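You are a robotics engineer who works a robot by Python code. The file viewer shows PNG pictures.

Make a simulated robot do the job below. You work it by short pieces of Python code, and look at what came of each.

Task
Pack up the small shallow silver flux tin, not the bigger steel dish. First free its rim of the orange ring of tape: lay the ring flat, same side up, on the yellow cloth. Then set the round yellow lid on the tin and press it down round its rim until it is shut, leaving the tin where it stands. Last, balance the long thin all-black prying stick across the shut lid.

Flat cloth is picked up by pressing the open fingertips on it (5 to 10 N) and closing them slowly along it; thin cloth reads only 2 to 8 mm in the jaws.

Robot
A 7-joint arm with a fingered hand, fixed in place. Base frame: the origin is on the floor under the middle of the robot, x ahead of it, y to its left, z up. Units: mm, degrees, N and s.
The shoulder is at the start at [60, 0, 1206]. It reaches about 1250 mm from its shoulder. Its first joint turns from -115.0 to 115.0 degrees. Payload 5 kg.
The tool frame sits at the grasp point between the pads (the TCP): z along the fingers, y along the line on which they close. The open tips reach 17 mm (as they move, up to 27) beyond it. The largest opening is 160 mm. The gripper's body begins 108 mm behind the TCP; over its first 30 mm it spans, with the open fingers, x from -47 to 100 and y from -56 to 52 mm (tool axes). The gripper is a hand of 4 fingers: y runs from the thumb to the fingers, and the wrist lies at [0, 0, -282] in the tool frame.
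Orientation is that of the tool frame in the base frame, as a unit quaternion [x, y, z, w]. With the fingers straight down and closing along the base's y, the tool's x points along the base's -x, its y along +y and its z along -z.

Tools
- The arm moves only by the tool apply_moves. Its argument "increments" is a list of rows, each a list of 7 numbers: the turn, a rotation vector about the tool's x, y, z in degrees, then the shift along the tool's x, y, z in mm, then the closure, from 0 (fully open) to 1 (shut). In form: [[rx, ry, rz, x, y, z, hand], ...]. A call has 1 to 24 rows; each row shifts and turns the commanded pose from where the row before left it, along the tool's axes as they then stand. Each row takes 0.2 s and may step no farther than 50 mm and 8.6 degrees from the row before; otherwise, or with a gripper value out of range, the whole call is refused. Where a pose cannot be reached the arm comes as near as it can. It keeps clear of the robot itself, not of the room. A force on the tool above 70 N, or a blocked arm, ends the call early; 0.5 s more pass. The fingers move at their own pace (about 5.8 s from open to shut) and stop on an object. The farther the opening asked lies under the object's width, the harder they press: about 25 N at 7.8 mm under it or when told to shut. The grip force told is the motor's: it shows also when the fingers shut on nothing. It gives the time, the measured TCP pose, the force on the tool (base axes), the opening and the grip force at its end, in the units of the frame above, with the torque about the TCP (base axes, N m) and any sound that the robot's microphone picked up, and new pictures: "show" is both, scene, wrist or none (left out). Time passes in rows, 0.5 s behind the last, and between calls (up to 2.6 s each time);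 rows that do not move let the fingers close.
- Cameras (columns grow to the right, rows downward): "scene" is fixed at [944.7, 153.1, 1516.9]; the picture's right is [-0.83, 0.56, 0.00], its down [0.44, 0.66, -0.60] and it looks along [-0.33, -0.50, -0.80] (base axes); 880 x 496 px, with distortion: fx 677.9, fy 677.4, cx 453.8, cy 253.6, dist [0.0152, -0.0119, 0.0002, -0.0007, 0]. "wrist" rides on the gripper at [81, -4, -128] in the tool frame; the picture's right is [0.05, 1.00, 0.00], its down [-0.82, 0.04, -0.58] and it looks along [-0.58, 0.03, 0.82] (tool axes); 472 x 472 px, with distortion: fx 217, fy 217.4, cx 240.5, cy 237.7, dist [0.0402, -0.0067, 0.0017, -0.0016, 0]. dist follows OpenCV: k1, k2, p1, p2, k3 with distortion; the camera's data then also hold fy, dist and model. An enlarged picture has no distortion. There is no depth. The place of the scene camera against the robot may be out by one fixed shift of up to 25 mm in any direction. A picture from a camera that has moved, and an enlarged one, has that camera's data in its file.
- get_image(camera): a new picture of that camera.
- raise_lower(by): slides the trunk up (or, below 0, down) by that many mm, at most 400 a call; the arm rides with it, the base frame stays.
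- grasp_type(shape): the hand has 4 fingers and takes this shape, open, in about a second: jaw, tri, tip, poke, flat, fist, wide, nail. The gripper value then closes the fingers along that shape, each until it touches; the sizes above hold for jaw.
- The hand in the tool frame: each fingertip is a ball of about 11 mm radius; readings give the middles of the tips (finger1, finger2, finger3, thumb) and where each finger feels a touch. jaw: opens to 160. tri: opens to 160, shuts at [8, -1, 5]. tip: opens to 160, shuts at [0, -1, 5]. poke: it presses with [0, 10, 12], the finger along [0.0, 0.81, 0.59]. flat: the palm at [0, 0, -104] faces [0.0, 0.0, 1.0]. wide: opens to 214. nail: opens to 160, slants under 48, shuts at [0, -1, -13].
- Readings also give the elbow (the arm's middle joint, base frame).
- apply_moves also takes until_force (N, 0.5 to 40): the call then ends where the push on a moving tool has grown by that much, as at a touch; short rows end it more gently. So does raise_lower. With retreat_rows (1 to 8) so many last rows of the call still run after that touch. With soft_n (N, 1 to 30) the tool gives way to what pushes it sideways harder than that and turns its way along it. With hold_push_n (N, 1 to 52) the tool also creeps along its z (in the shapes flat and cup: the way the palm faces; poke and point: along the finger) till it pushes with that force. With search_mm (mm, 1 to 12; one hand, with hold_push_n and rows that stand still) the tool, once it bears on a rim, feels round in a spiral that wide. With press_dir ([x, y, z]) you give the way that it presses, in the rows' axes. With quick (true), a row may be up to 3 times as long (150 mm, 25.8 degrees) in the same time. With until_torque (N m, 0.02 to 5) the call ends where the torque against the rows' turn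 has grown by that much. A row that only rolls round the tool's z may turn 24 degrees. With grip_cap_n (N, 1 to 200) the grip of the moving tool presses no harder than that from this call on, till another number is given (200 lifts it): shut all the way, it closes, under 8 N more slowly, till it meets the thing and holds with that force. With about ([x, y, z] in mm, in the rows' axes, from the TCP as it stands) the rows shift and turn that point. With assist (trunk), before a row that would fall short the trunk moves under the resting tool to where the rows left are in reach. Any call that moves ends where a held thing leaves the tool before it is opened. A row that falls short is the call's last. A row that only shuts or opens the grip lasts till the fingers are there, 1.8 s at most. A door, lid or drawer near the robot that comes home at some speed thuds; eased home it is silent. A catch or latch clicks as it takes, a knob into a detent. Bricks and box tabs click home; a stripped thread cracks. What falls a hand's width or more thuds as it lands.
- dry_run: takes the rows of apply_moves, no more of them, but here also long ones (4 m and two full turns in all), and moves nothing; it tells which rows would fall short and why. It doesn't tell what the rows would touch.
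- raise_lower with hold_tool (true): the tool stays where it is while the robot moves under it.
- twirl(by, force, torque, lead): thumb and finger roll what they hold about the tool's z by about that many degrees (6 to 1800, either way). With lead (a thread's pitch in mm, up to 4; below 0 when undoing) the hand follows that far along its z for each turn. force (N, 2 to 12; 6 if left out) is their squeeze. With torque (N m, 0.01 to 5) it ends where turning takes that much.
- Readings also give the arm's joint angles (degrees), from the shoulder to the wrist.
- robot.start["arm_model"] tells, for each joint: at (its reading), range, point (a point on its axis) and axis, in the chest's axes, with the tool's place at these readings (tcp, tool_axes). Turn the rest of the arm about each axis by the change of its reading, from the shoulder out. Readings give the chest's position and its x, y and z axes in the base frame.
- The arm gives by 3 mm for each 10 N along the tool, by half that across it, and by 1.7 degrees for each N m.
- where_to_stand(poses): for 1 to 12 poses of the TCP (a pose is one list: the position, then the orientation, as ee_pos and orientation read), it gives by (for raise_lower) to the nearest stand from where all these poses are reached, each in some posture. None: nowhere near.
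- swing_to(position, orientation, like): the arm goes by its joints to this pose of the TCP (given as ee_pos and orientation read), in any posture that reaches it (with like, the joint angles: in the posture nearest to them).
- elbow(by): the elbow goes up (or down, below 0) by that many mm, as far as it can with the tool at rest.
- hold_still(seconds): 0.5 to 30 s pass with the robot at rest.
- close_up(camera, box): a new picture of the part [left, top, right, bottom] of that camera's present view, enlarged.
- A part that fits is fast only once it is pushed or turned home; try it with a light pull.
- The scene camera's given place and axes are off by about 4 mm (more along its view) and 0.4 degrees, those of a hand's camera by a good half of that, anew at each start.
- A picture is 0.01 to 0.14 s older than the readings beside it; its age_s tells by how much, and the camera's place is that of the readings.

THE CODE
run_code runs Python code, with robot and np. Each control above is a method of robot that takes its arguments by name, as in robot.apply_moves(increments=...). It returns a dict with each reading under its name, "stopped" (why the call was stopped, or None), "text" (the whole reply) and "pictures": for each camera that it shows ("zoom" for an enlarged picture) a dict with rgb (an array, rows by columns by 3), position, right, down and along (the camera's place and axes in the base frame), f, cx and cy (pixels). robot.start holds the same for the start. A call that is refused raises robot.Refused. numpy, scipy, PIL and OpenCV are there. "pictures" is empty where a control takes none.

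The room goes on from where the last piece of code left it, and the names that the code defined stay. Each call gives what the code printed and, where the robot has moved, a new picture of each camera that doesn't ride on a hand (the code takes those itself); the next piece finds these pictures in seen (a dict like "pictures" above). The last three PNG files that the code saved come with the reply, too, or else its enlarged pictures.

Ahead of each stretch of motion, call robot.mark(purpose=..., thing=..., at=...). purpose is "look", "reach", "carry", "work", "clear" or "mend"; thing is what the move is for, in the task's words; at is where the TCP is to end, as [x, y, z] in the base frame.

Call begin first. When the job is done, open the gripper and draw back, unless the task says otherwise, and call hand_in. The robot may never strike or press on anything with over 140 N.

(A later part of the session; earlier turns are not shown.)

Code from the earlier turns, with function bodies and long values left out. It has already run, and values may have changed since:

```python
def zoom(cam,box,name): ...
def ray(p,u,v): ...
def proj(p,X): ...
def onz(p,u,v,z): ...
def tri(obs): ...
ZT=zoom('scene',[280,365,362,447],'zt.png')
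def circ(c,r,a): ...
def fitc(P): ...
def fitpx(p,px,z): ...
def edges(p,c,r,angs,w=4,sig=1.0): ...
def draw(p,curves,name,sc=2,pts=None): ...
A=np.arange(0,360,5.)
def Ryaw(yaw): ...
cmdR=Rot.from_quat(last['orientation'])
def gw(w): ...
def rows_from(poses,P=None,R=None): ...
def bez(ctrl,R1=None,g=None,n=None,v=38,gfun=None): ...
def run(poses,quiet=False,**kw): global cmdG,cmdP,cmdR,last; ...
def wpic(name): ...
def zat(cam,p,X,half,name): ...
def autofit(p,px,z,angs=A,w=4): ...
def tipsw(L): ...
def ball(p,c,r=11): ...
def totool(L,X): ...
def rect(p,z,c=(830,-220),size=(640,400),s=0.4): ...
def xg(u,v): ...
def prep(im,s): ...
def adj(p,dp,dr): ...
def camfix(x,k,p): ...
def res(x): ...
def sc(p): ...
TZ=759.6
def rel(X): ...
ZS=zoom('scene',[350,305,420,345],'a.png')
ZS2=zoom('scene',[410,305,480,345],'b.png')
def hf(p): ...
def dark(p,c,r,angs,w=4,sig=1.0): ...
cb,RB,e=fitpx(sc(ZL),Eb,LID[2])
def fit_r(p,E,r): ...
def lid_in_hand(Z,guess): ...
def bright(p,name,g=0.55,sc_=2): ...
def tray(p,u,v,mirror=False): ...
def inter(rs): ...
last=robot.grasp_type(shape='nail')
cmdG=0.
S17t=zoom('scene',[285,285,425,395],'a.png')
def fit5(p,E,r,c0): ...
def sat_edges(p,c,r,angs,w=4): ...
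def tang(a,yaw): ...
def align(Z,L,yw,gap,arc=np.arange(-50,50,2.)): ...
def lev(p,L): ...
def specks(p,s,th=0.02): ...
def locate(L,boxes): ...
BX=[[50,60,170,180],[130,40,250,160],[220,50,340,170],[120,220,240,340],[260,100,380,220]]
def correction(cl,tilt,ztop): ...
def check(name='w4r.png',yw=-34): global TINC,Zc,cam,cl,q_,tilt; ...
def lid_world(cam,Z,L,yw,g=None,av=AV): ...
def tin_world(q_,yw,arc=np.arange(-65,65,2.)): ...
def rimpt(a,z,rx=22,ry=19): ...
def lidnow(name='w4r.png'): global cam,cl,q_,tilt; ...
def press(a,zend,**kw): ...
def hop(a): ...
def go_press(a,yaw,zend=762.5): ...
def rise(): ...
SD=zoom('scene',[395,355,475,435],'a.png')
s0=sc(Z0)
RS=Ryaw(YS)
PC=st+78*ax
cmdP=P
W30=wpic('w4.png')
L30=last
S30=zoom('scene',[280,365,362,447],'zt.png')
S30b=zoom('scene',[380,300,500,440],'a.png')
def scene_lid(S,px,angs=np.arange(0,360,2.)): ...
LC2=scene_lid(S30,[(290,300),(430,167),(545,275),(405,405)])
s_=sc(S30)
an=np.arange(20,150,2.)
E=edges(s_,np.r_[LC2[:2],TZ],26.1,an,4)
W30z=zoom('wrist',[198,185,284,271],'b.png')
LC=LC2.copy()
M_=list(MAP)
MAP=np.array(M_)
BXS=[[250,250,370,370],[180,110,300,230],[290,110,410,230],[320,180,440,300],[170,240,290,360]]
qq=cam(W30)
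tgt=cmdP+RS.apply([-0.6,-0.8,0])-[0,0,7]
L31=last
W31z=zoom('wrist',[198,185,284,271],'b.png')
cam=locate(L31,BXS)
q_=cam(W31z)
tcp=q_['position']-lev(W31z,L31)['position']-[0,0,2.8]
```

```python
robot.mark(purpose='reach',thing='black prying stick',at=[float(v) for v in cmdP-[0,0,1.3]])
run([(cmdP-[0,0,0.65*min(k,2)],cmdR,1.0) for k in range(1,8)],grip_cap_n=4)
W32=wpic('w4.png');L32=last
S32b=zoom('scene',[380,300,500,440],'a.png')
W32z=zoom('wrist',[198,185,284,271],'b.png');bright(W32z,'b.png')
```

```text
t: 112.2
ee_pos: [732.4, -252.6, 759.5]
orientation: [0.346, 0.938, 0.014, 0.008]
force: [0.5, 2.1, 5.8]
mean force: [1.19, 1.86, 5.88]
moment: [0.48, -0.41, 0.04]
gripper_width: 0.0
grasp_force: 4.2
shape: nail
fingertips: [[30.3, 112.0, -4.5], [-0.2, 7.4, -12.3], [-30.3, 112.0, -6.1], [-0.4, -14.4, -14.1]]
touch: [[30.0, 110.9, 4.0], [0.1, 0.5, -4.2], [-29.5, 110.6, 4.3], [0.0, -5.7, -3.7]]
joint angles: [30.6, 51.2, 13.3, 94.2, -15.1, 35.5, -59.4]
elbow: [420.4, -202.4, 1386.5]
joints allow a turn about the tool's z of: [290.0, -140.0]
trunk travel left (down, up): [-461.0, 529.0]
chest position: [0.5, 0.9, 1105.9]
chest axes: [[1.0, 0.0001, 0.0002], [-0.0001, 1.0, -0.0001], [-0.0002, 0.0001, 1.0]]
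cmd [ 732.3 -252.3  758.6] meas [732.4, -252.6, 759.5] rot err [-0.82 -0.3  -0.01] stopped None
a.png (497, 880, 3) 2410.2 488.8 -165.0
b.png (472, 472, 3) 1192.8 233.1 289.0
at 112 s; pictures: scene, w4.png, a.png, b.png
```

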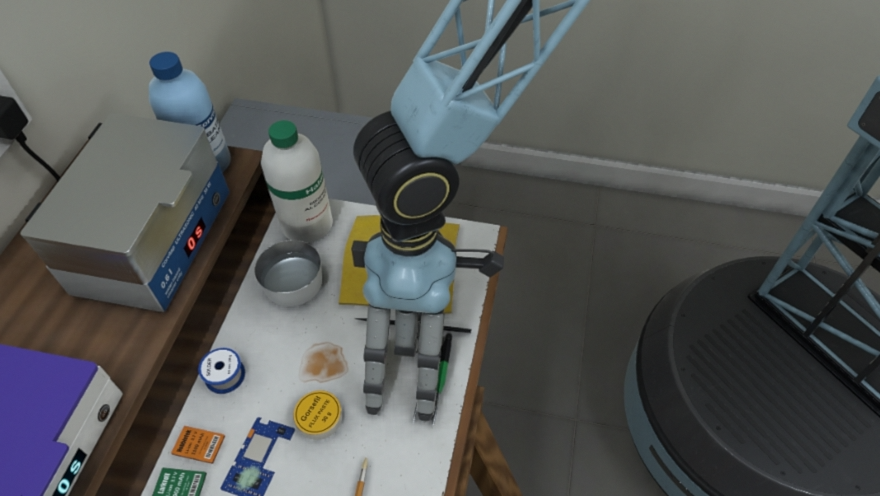

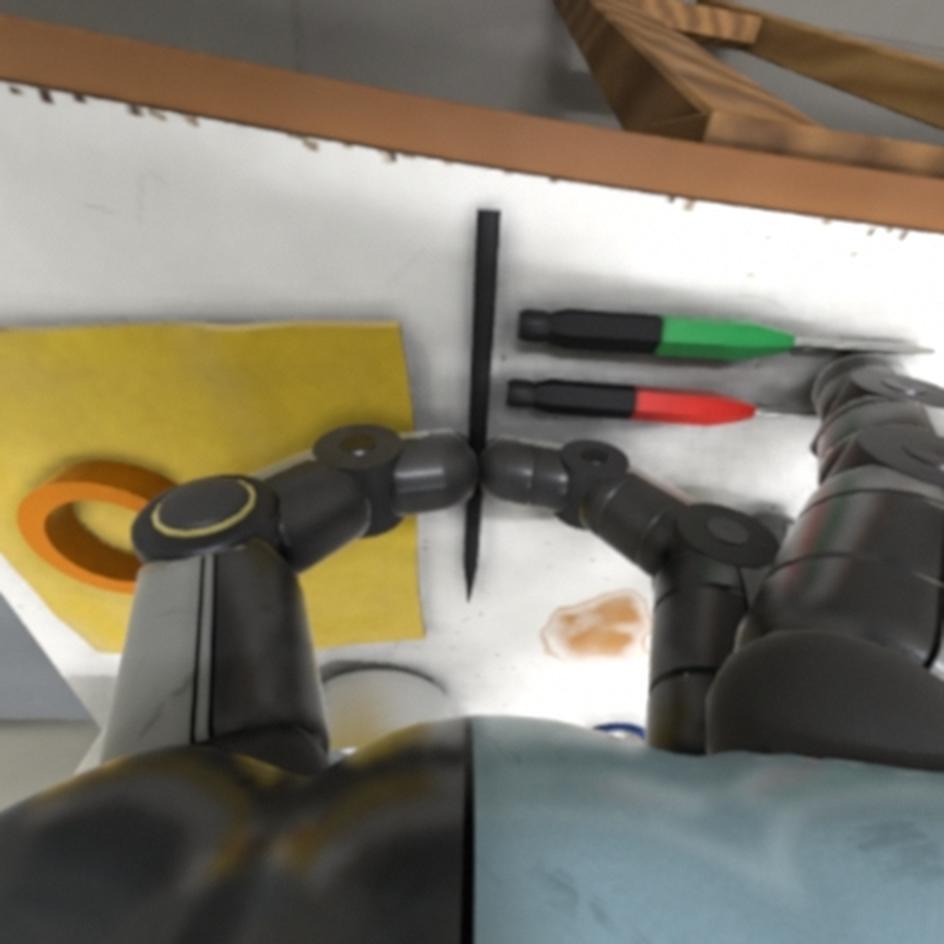

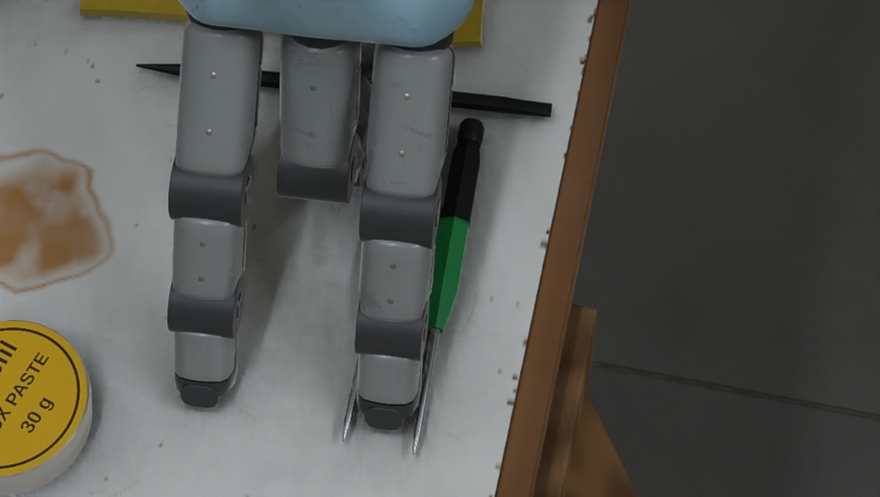

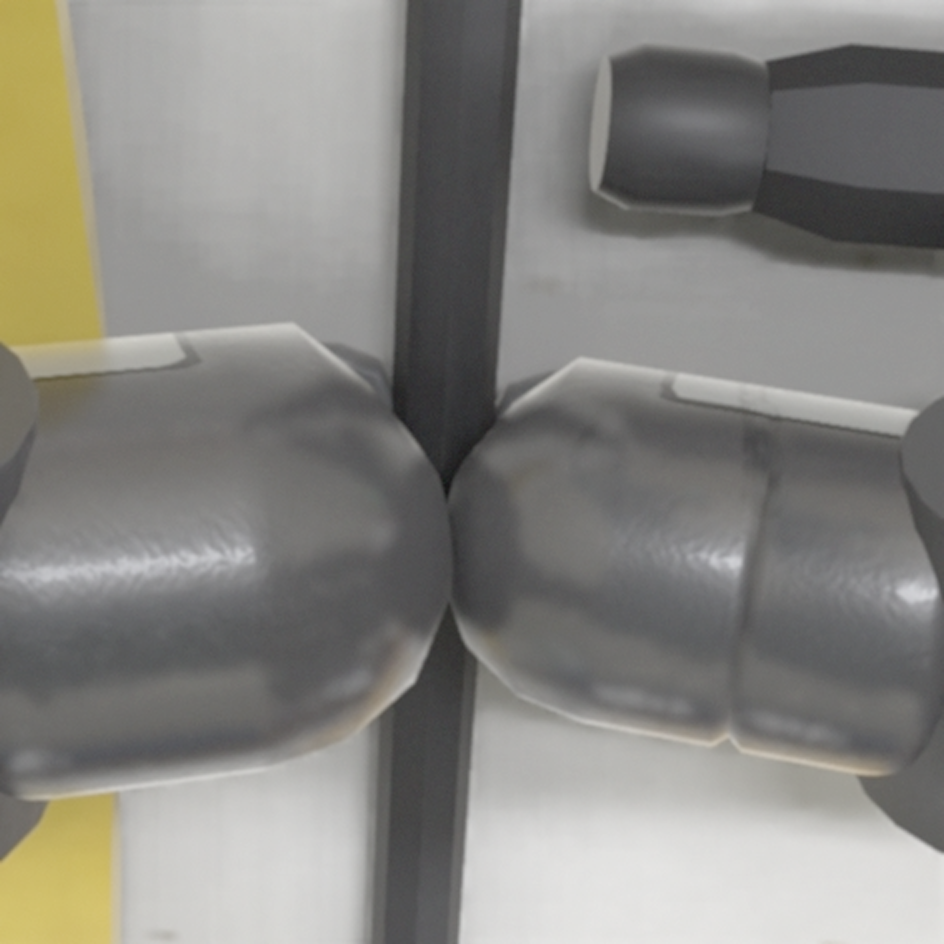

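```python
robot.mark(purpose='carry',thing='black prying stick',at=[883,-214,776])
run([(cmdP+[0,0,z],cmdR,1.0) for z in (7,15,23,31,37)],grip_cap_n=4)
W33=wpic('w4.png');L33=last
S33b=zoom('scene',[340,290,500,440],'a.png')
W33z=zoom('wrist',[198,185,284,271],'b.png');bright(W33z,'b.png')
```

```text
t: 113.6
ee_pos: [731.0, -254.4, 794.6]
orientation: [0.346, 0.938, 0.007, 0.004]
force: [-0.5, 0.1, -0.7]
moment: [-0.01, 0.03, 0.0]
gripper_width: 0.0
grasp_force: 4.3
shape: nail
fingertips: [[29.8, 105.9, -2.7], [-0.2, 7.4, -12.3], [-29.5, 106.0, -1.8], [-0.4, -14.4, -14.1]]
touch: [-, [0.7, 1.6, -3.9], -, [-0.3, -4.9, -3.5]]
joint angles: [30.6, 48.3, 13.6, 94.4, -14.8, 38.6, -59.5]
elbow: [408.2, -195.6, 1407.1]
joints allow a turn about the tool's z of: [290.0, -140.0]
trunk travel left (down, up): [-461.0, 529.0]
chest position: [0.5, 0.8, 1105.9]
chest axes: [[1.0, 0.0, 0.0001], [0.0, 1.0, 0.0], [-0.0001, 0.0, 1.0]]
cmd [ 732.3 -252.3  795.6] meas [731.0, -254.4, 794.6] rot err [ 0.09 -0.15 -0.01] stopped None
a.png (497, 880, 3) 2250.1 551.8 -121.0
b.png (472, 472, 3) 1192.8 233.1 289.0
at 114 s; pictures: scene, w4.png, a.png, b.png
```

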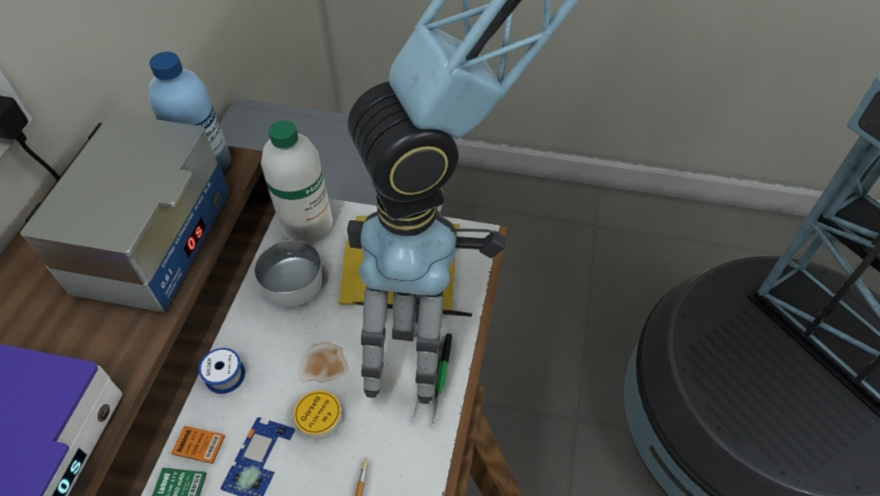

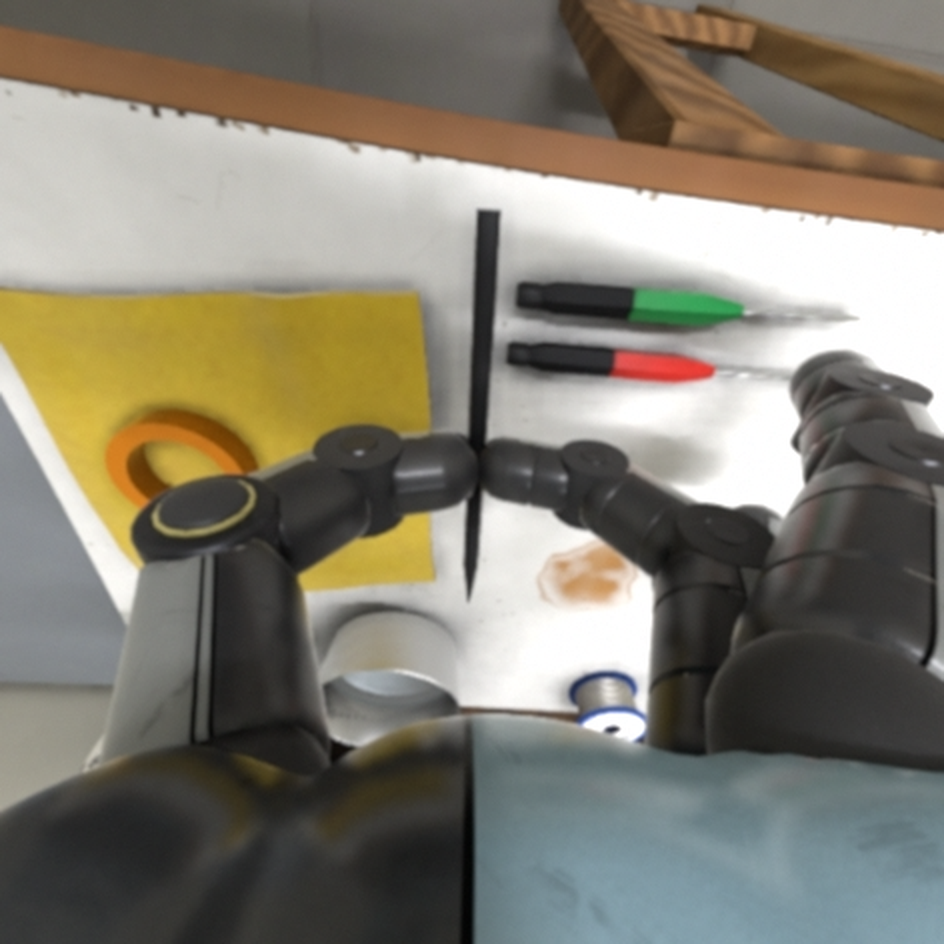

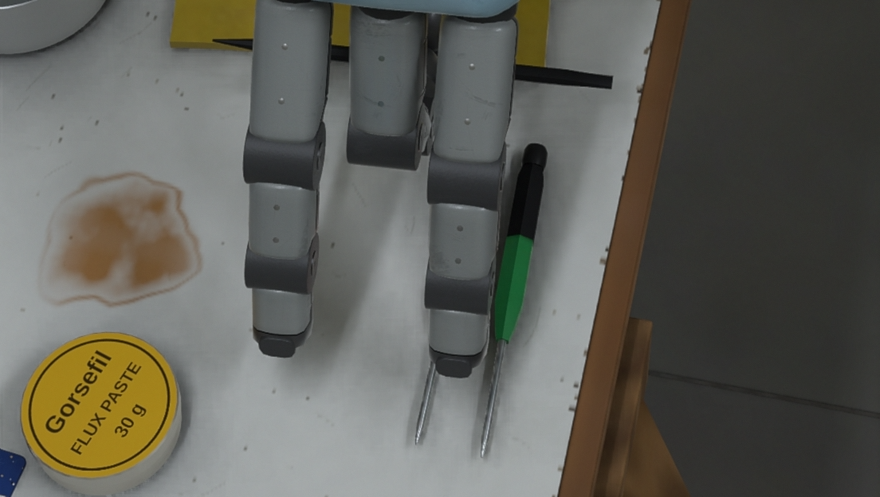

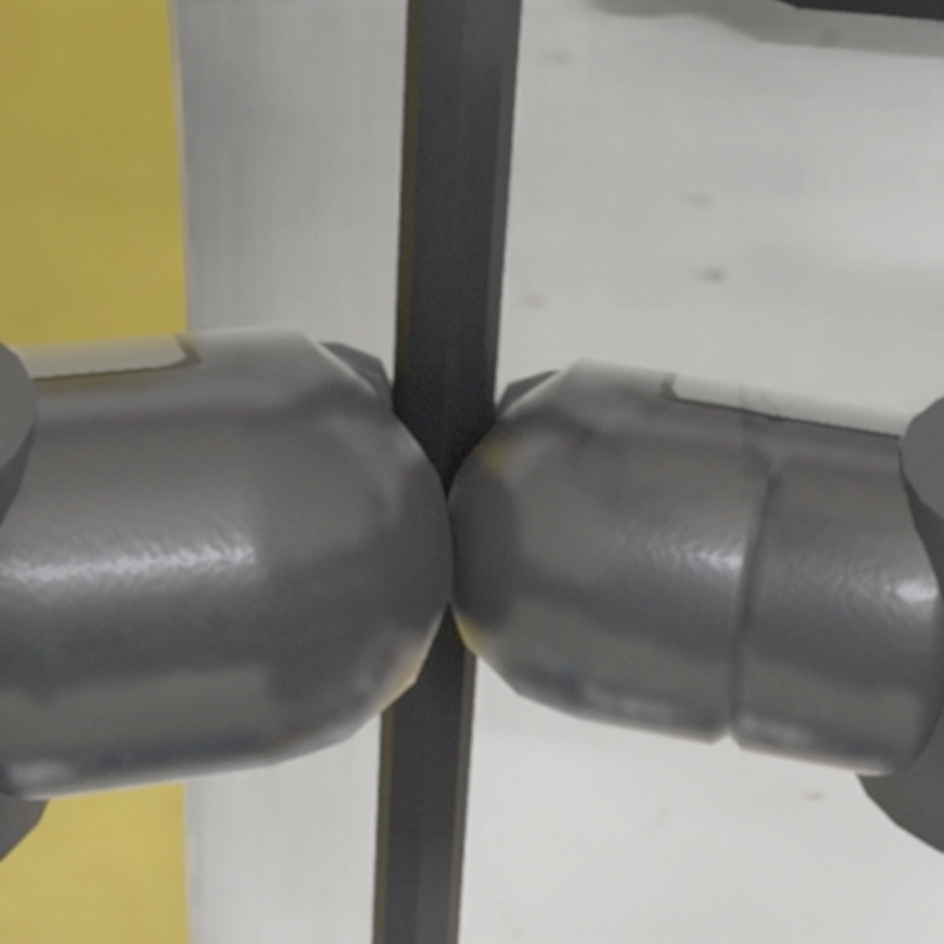

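```python
T0=np.array([881.5,-216.1,776.8]);d=(T0-LC);dist=np.linalg.norm(d);d/=dist
f3=np.array([-29.8,106,-2.0])
a_=np.r_[(LC-d*44)[:2],TZ+15.5]-cmdR.apply(f3)
b_=np.r_[(T0-d*40)[:2],TZ+15.5]-cmdR.apply(f3)
ps=bez([np.r_[a_[:2],805],np.r_[a_[:2],808],np.r_[a_[:2],800],a_],n=11)
for p,r,g in ps:
    F=p+r.apply(f3);print(np.round(np.linalg.norm((F-LC)[:2]),1),round(F[2]-TZ,1))
robot.mark(purpose='mend',thing='flux tin',at=[float(v) for v in b_])
run(ps+[(a_+(b_-a_)*f,cmdR,1.0) for f in (.12,.3,.5,.7,.88,1)],grip_cap_n=4)
W34=wpic('w4.png');L34=last
S34=zoom('scene',[280,365,362,447],'zt.png')
W34z=zoom('wrist',[270,190,380,300],'b.png')
```

```text
65.9 40.1
58.9 40.8
48.1 42.0
35.3 43.5
24.8 45.2
24.8 46.9
35.4 47.3
43.6 37.8
44.0 25.8
44.0 18.1
44.0 15.5
t: 117.2
ee_pos: [821.5, -255.2, 770.6]
orientation: [0.346, 0.938, 0.007, 0.004]
force: [0.0, -0.9, -0.1]
moment: [0.01, -0.01, -0.01]
gripper_width: 0.0
grasp_force: 3.4
shape: nail
fingertips: [[29.8, 105.9, -2.7], [-0.2, 7.4, -12.3], [-29.5, 106.0, -1.8], [-0.4, -14.4, -14.1]]
touch: [-, [0.1, 0.4, -3.5], -, [-0.3, -5.0, -3.6]]
joint angles: [26.9, 57.6, 13.4, 77.6, -14.5, 45.9, -59.0]
elbow: [464.5, -191.9, 1337.4]
joints allow a turn about the tool's z of: [270.0, -140.0]
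trunk travel left (down, up): [-461.0, 529.0]
chest position: [0.7, 0.7, 1105.9]
chest axes: [[1.0, 0.0, 0.0], [0.0, 1.0, 0.0001], [0.0, -0.0001, 1.0]]
cmd [ 822.91 -254.53  771.25] meas [821.5, -255.2, 770.6] rot err [ 0.09 -0.15 -0.01] stopped None
zt.png (497, 880, 3) 4116.2 1244.7 -675.8
b.png (472, 472, 3) 935.9 -124.7 205.2
at 117 s; pictures: scene, w4.png, zt.png, b.png
```

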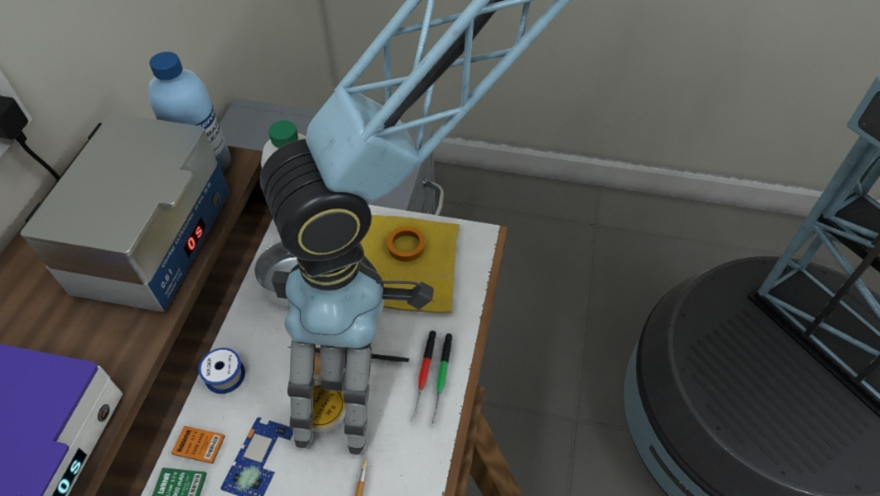

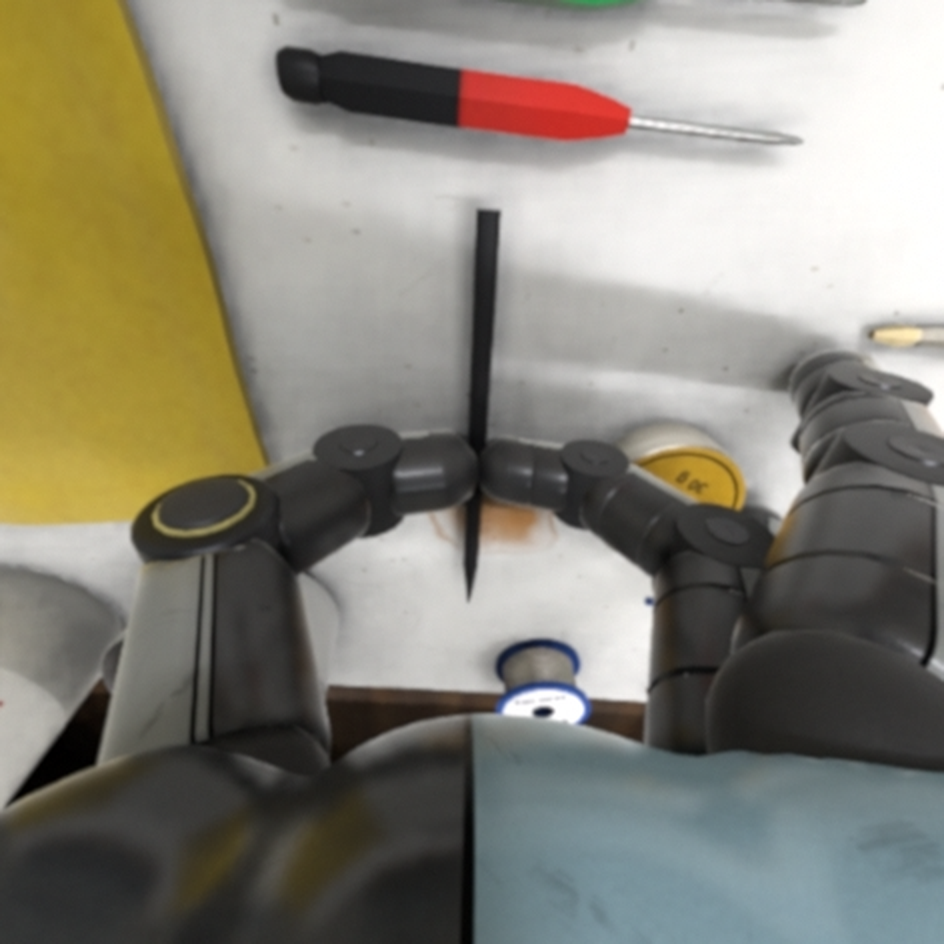

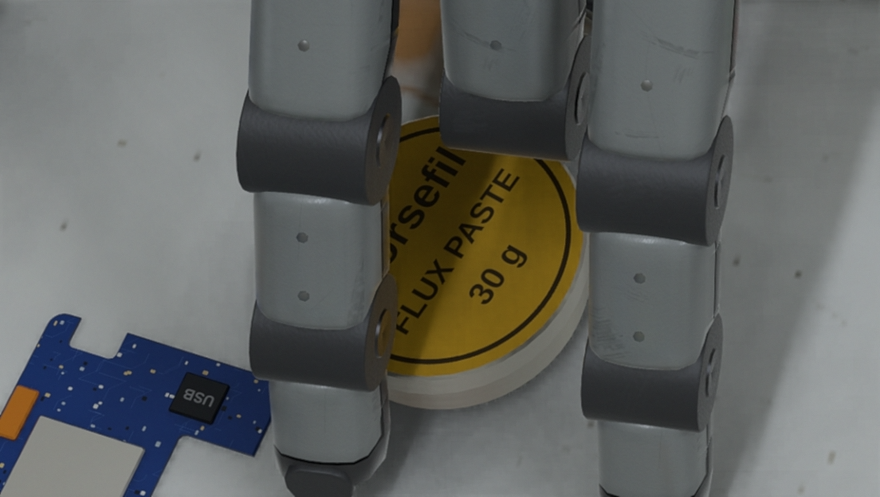

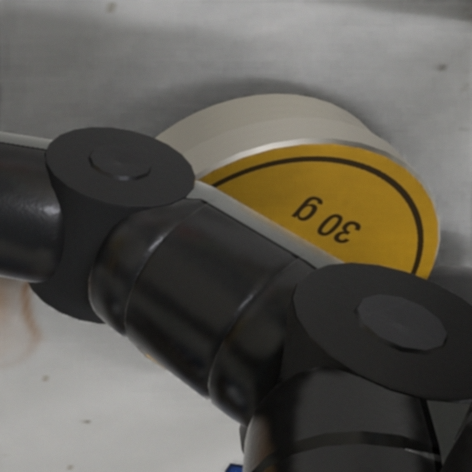

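```python
s_=sc(S34);g,r,e=fitpx(s_,[(420,132),(545,166),(568,235),(530,320),(430,362),(395,357)],776.8)
an=np.array([a for a in np.arange(0,360,2.) if (lambda uv: uv[0]>405 and (uv[1]>170 or uv[0]<436))(proj(s_,circ(g,RB,[a]))[0])])
LC=scene_lid(S34,[(420,132),(545,166),(568,235),(530,320),(430,362),(395,357)],an);cl=LC.copy();print('from start',LC-T0)
sc_t=np.array([-1.4,-2.0,-3.4])
tgt=np.r_[LC[:2],776.8+2.7+5]-cmdR.apply(sc_t)+[0.8,0.8,0.6]
robot.mark(purpose='carry',thing='black prying stick',at=[float(tgt[0]),float(tgt[1]),776])
run(bez([cmdP+[2,2,22],cmdP+[10,8,35],tgt+[0,0,22],tgt],n=9),grip_cap_n=4)
W35=wpic('w4.png');L35=last
W35z=zoom('wrist',[188,165,294,271],'b.png');bright(W35z,'b.png')
S35=zoom('scene',[240,365,400,455],'zt.png')
cam=locate(L35,BX);q_=cam(W35z);tcp=q_['position']-lev(W35z,L35)['position']-[0,0,2.8];print('tcp',tcp,'lid centre in tool',RS.inv().apply(LC-tcp))
```

```text
lid at 17.2: [ 881.46 -215.52  776.8 ] 23.7633792655671 0.014013789442069432 free fit (array([ 881.4 , -215.92,  775.99]), array([-0.2 ,  0.11]), np.float64(0.005473897513672554))
from start [-0.04  0.58  0.  ]
t: 119.4
ee_pos: [881.1, -213.3, 780.9]
orientation: [0.346, 0.938, 0.007, 0.004]
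force: [0.2, 0.5, -0.6]
moment: [0.02, 0.01, 0.0]
gripper_width: 0.0
grasp_force: 4.3
shape: nail
fingertips: [[29.8, 105.9, -2.7], [-0.2, 7.4, -12.3], [-29.5, 106.0, -1.8], [-0.4, -14.4, -14.1]]
touch: [-, [0.9, 0.9, -3.8], -, [-0.5, -4.9, -4.2]]
joint angles: [22.0, 61.5, 13.5, 67.3, -14.0, 52.2, -56.3]
elbow: [490.1, -163.5, 1308.9]
joints allow a turn about the tool's z of: [260.0, -130.0]
trunk travel left (down, up): [-461.0, 529.0]
chest position: [0.9, 0.7, 1105.9]
chest axes: [[1.0, 0.0, -0.0003], [0.0, 1.0, 0.0001], [0.0003, -0.0001, 1.0]]
cmd [ 882.53 -212.24  781.74] meas [881.1, -213.3, 780.9] rot err [ 0.09 -0.15 -0.01] stopped None
b.png (472, 472, 3) 968.5 233.3 323.2
zt.png (497, 880, 3) 3738.8 1176.1 -612.8
matched 35 corr [ 1.28 -0.08 -1.17  0.04 -0.11 -0.22] rms mm 0.04463922545176732
tcp [ 882.38 -213.38  779.73] lid centre in tool [-0.68 -2.22  2.93]
at 119 s; pictures: scene, w4.png, b.png, zt.png
```

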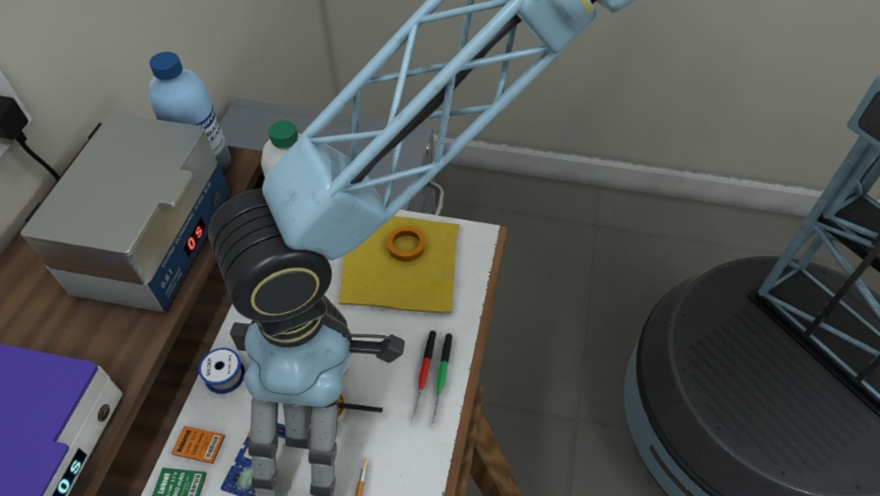

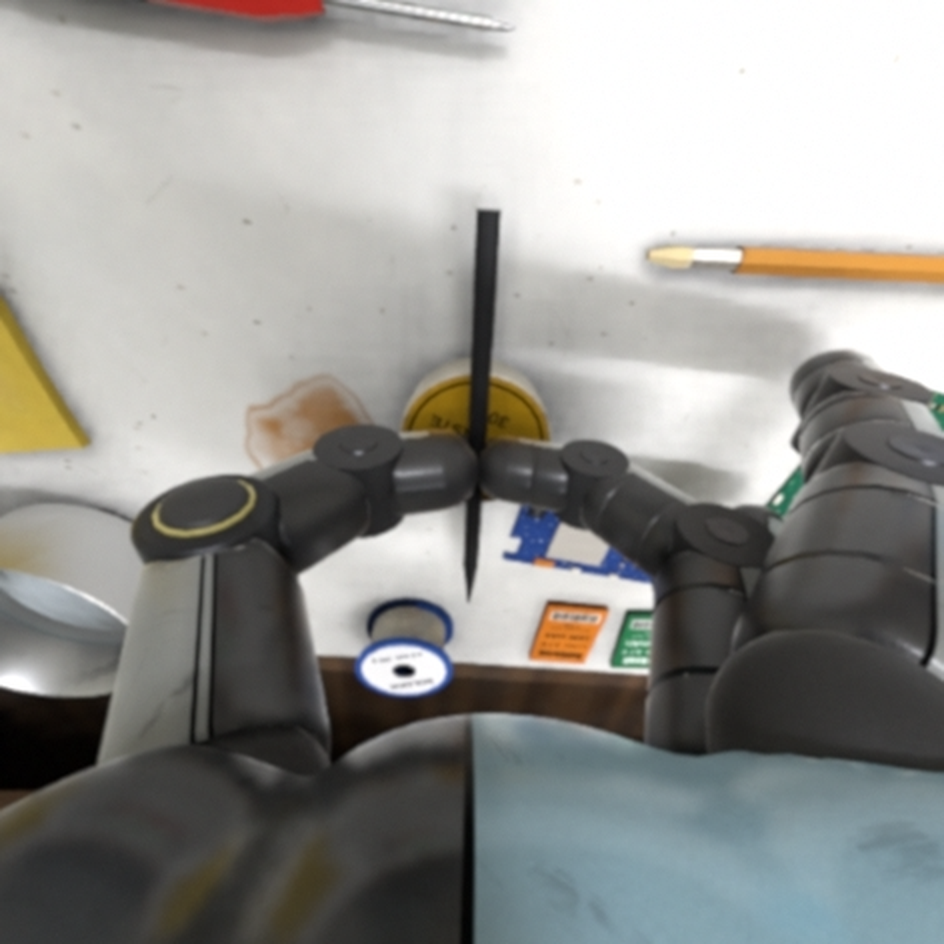

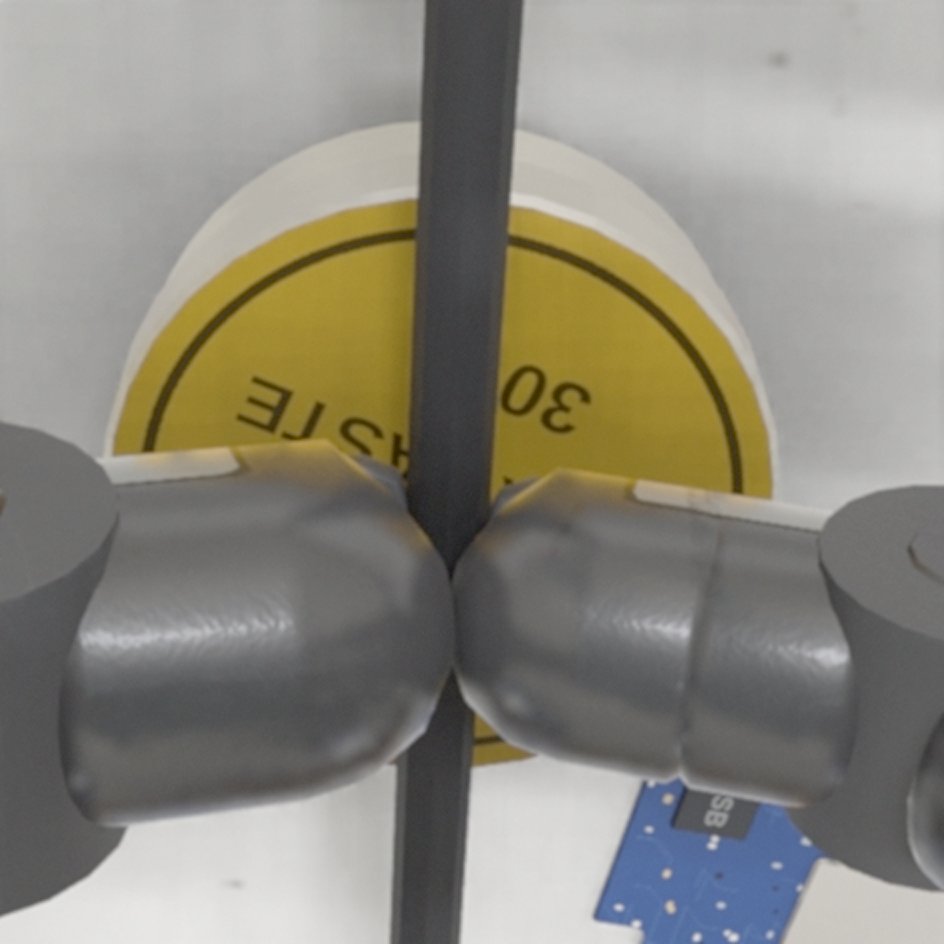

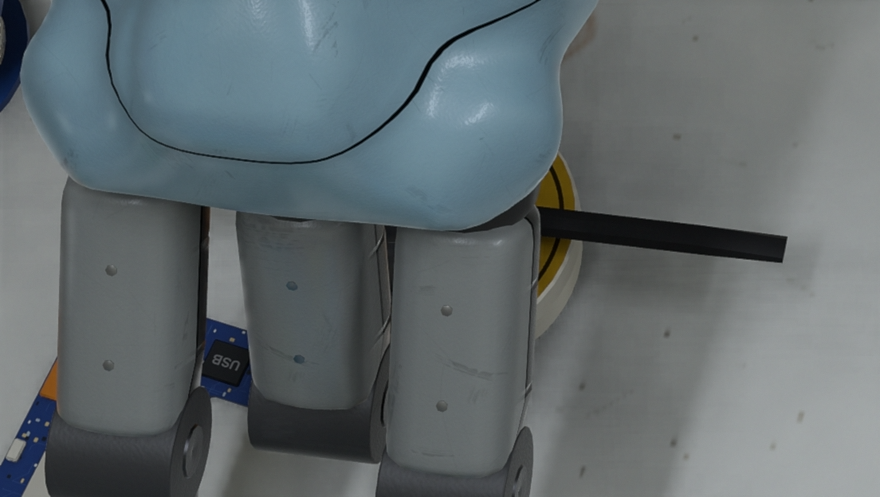

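```python
robot.mark(purpose='carry',thing='black prying stick',at=[882.5,-213,776.5])
run(bez([cmdP-[0,0,3.2]],n=3),grip_cap_n=4)
L36=last;W36z=zoom('wrist',[188,165,294,271],'b.png')
cam=locate(L36,BX);q_=cam(W36z);tcp=q_['position']-lev(W36z,L36)['position']-[0,0,2.8];print('tcp',tcp,'lid centre in tool',RS.inv().apply(LC-tcp))
S36=zoom('scene',[240,365,400,455],'zt.png')
W36e=zoom('wrist',[204,70,284,150],'a.png')
```

```text
t: 120.2
ee_pos: [880.4, -213.3, 776.8]
orientation: [0.346, 0.938, 0.007, 0.004]
force: [0.5, -0.3, -0.6]
moment: [0.0, 0.0, 0.03]
gripper_width: 0.0
grasp_force: 4.4
shape: nail
fingertips: [[29.8, 105.9, -2.7], [-0.2, 7.4, -12.3], [-29.5, 106.0, -1.8], [-0.4, -14.4, -14.1]]
touch: [-, [0.2, 1.3, -3.6], -, [0.4, -5.0, -4.2]]
joint angles: [22.0, 61.7, 13.5, 67.4, -14.0, 51.9, -56.3]
elbow: [491.5, -165.7, 1304.9]
joints allow a turn about the tool's z of: [260.0, -130.0]
trunk travel left (down, up): [-461.0, 529.0]
chest position: [0.9, 0.8, 1105.9]
chest axes: [[1.0, 0.0, -0.0002], [0.0, 1.0, 0.0], [0.0002, 0.0, 1.0]]
cmd [ 882.53 -212.24  778.54] meas [880.4, -213.3, 776.8] rot err [ 0.09 -0.15 -0.01] stopped None
b.png (472, 472, 3) 968.5 233.3 323.2
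matched 32 corr [ 1.31 -0.3  -0.33  0.07 -0.18 -0.2 ] rms mm 0.054093087045333325
tcp [ 881.71 -213.6   776.47] lid centre in tool [-1.05 -1.62 -0.33]
zt.png (497, 880, 3) 3738.8 1176.1 -612.8
a.png (472, 472, 3) 1289.2 214.8 983.4
at 120 s; pictures: scene, b.png, zt.png, a.png
```

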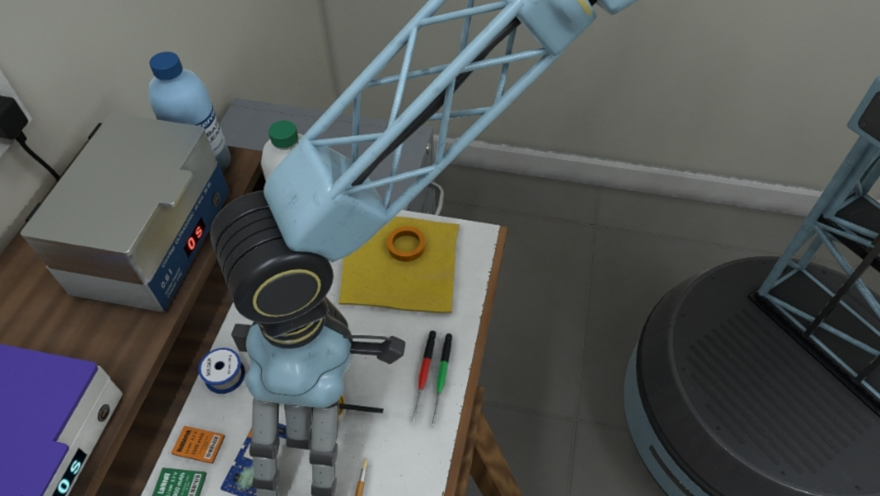

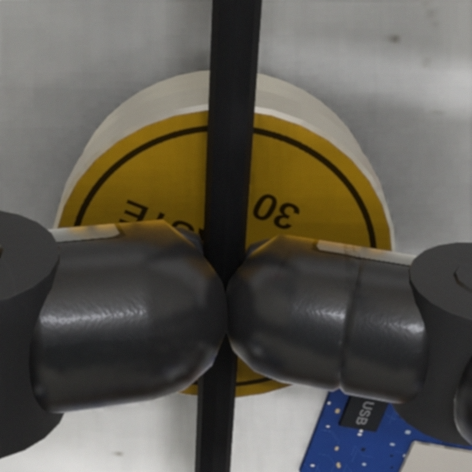

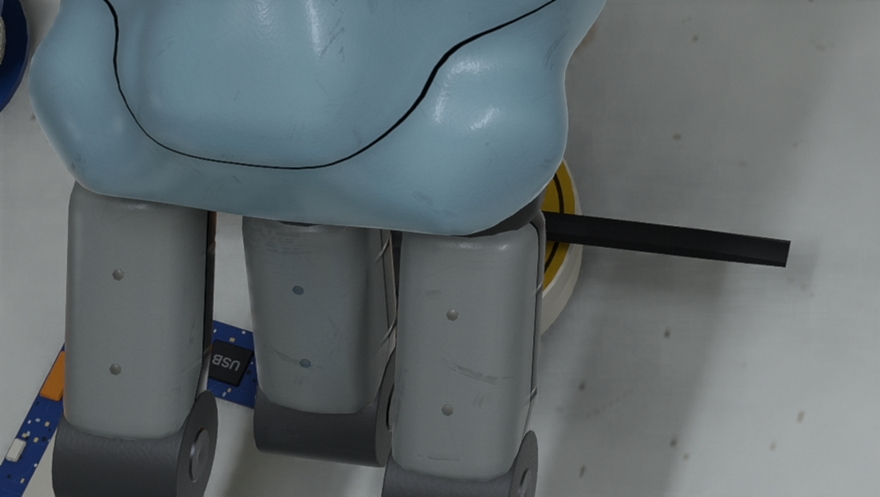

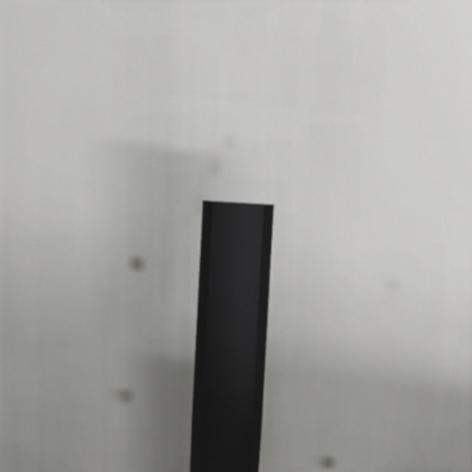

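```python
robot.mark(purpose='clear',thing='black prying stick',at=[800,-130,930])
run([(cmdP,cmdR,gw(16))]*6)
L37=last;W37=wpic('w4.png');W37z=zoom('wrist',[188,165,294,271],'b.png')
S37=zoom('scene',[240,365,400,455],'zt.png')
```

```text
t: 122.6
ee_pos: [880.3, -213.3, 776.9]
orientation: [0.346, 0.938, 0.007, 0.004]
force: [0.1, -0.6, -1.1]
mean force: [-0.03, -0.01, 0.02]
moment: [-0.03, -0.02, 0.0]
gripper_width: 16.4
grasp_force: 0.1
shape: nail
fingertips: [[30.5, 123.5, -14.0], [-0.2, 18.1, -12.1], [-30.5, 124.9, -14.6], [0.2, -21.7, -14.5]]
joint angles: [22.0, 61.7, 13.5, 67.4, -14.0, 51.9, -56.3]
elbow: [491.5, -165.7, 1304.9]
joints allow a turn about the tool's z of: [260.0, -130.0]
trunk travel left (down, up): [-461.0, 529.0]
chest position: [0.8, 0.8, 1105.9]
chest axes: [[1.0, 0.0, -0.0001], [0.0, 1.0, 0.0], [0.0001, 0.0, 1.0]]
cmd [ 882.53 -212.24  778.54] meas [880.3, -213.3, 776.9] rot err [ 0.09 -0.15 -0.01] stopped None
b.png (472, 472, 3) 968.5 233.3 323.2
zt.png (497, 880, 3) 3738.8 1176.1 -612.8
at 123 s; pictures: scene, w4.png, b.png, zt.png
```

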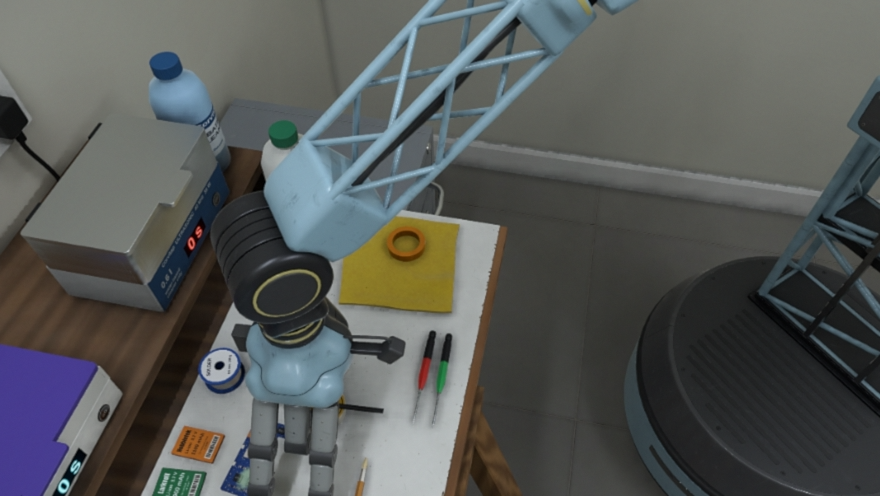

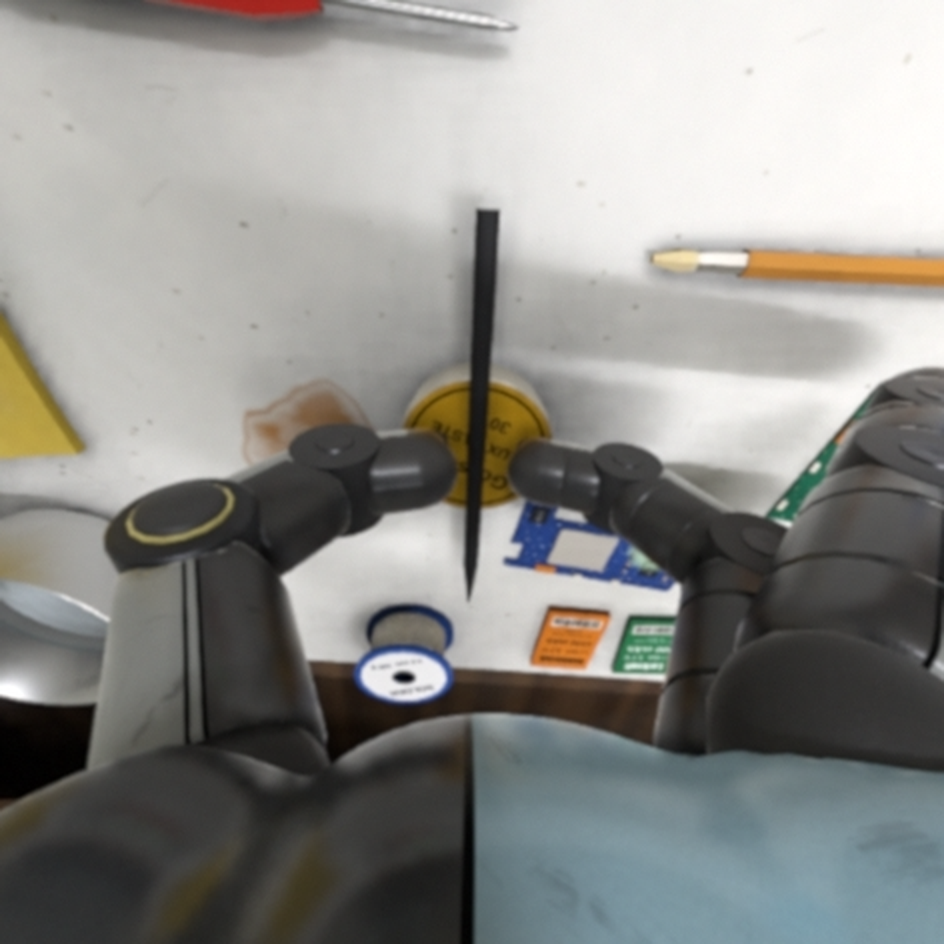

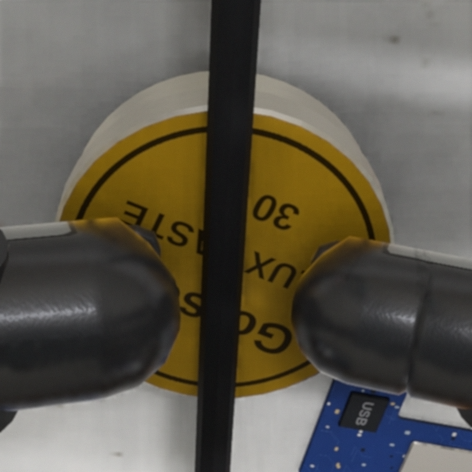

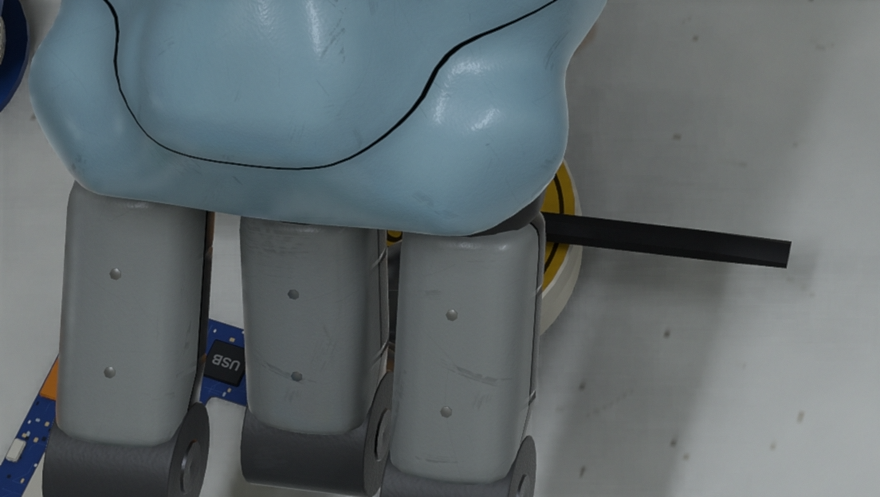

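```python
tgt=np.array([780,-140,940.])
robot.mark(purpose='clear',thing='black prying stick',at=[float(v) for v in tgt])
g0=cmdG
ps=bez([cmdP+[0,0,70],cmdP+[0,0,140],tgt],n=14)
ps=[(p,r,g0 if p[2]<820 else 0.0) for p,r,g in ps]
run(ps)
if last['gripper_width']<150: run([(cmdP,cmdR,0.0)]*4,quiet=True)
print(last['gripper_width'])
SF=zoom('scene',[240,365,400,455],'zt.png')
SG=zoom('scene',[320,200,480,325],'a.png')
WF=wpic('w4.png')
```

```text
t: 125.7
ee_pos: [779.0, -140.2, 937.8]
orientation: [0.346, 0.938, 0.007, 0.005]
force: [-0.2, 0.2, -0.1]
moment: [0.0, 0.01, -0.05]
gripper_width: 160.2
grasp_force: 0.1
shape: nail
fingertips: [[30.5, 123.5, -14.0], [-0.5, 90.5, 6.3], [-30.5, 124.9, -14.6], [0.3, -92.1, 4.3]]
joint angles: [22.1, 38.9, 15.5, 90.5, -11.4, 51.4, -52.3]
elbow: [384.7, -118.4, 1467.3]
joints allow a turn about the tool's z of: [270.0, -150.0]
trunk travel left (down, up): [-461.0, 529.0]
chest position: [0.7, 0.8, 1105.9]
chest axes: [[1.0, 0.0, -0.0001], [0.0, 1.0, 0.0], [0.0001, 0.0, 1.0]]
cmd [ 780. -140.  940.] meas [779.0, -140.2, 937.8] rot err [ 0.05 -0.26 -0.01] stopped None
160.2
zt.png (497, 880, 3) 3738.8 1176.1 -612.8
a.png (497, 880, 3) 2695.4 653.4 213.1
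at 126 s; pictures: scene, zt.png, a.png, w4.png
```

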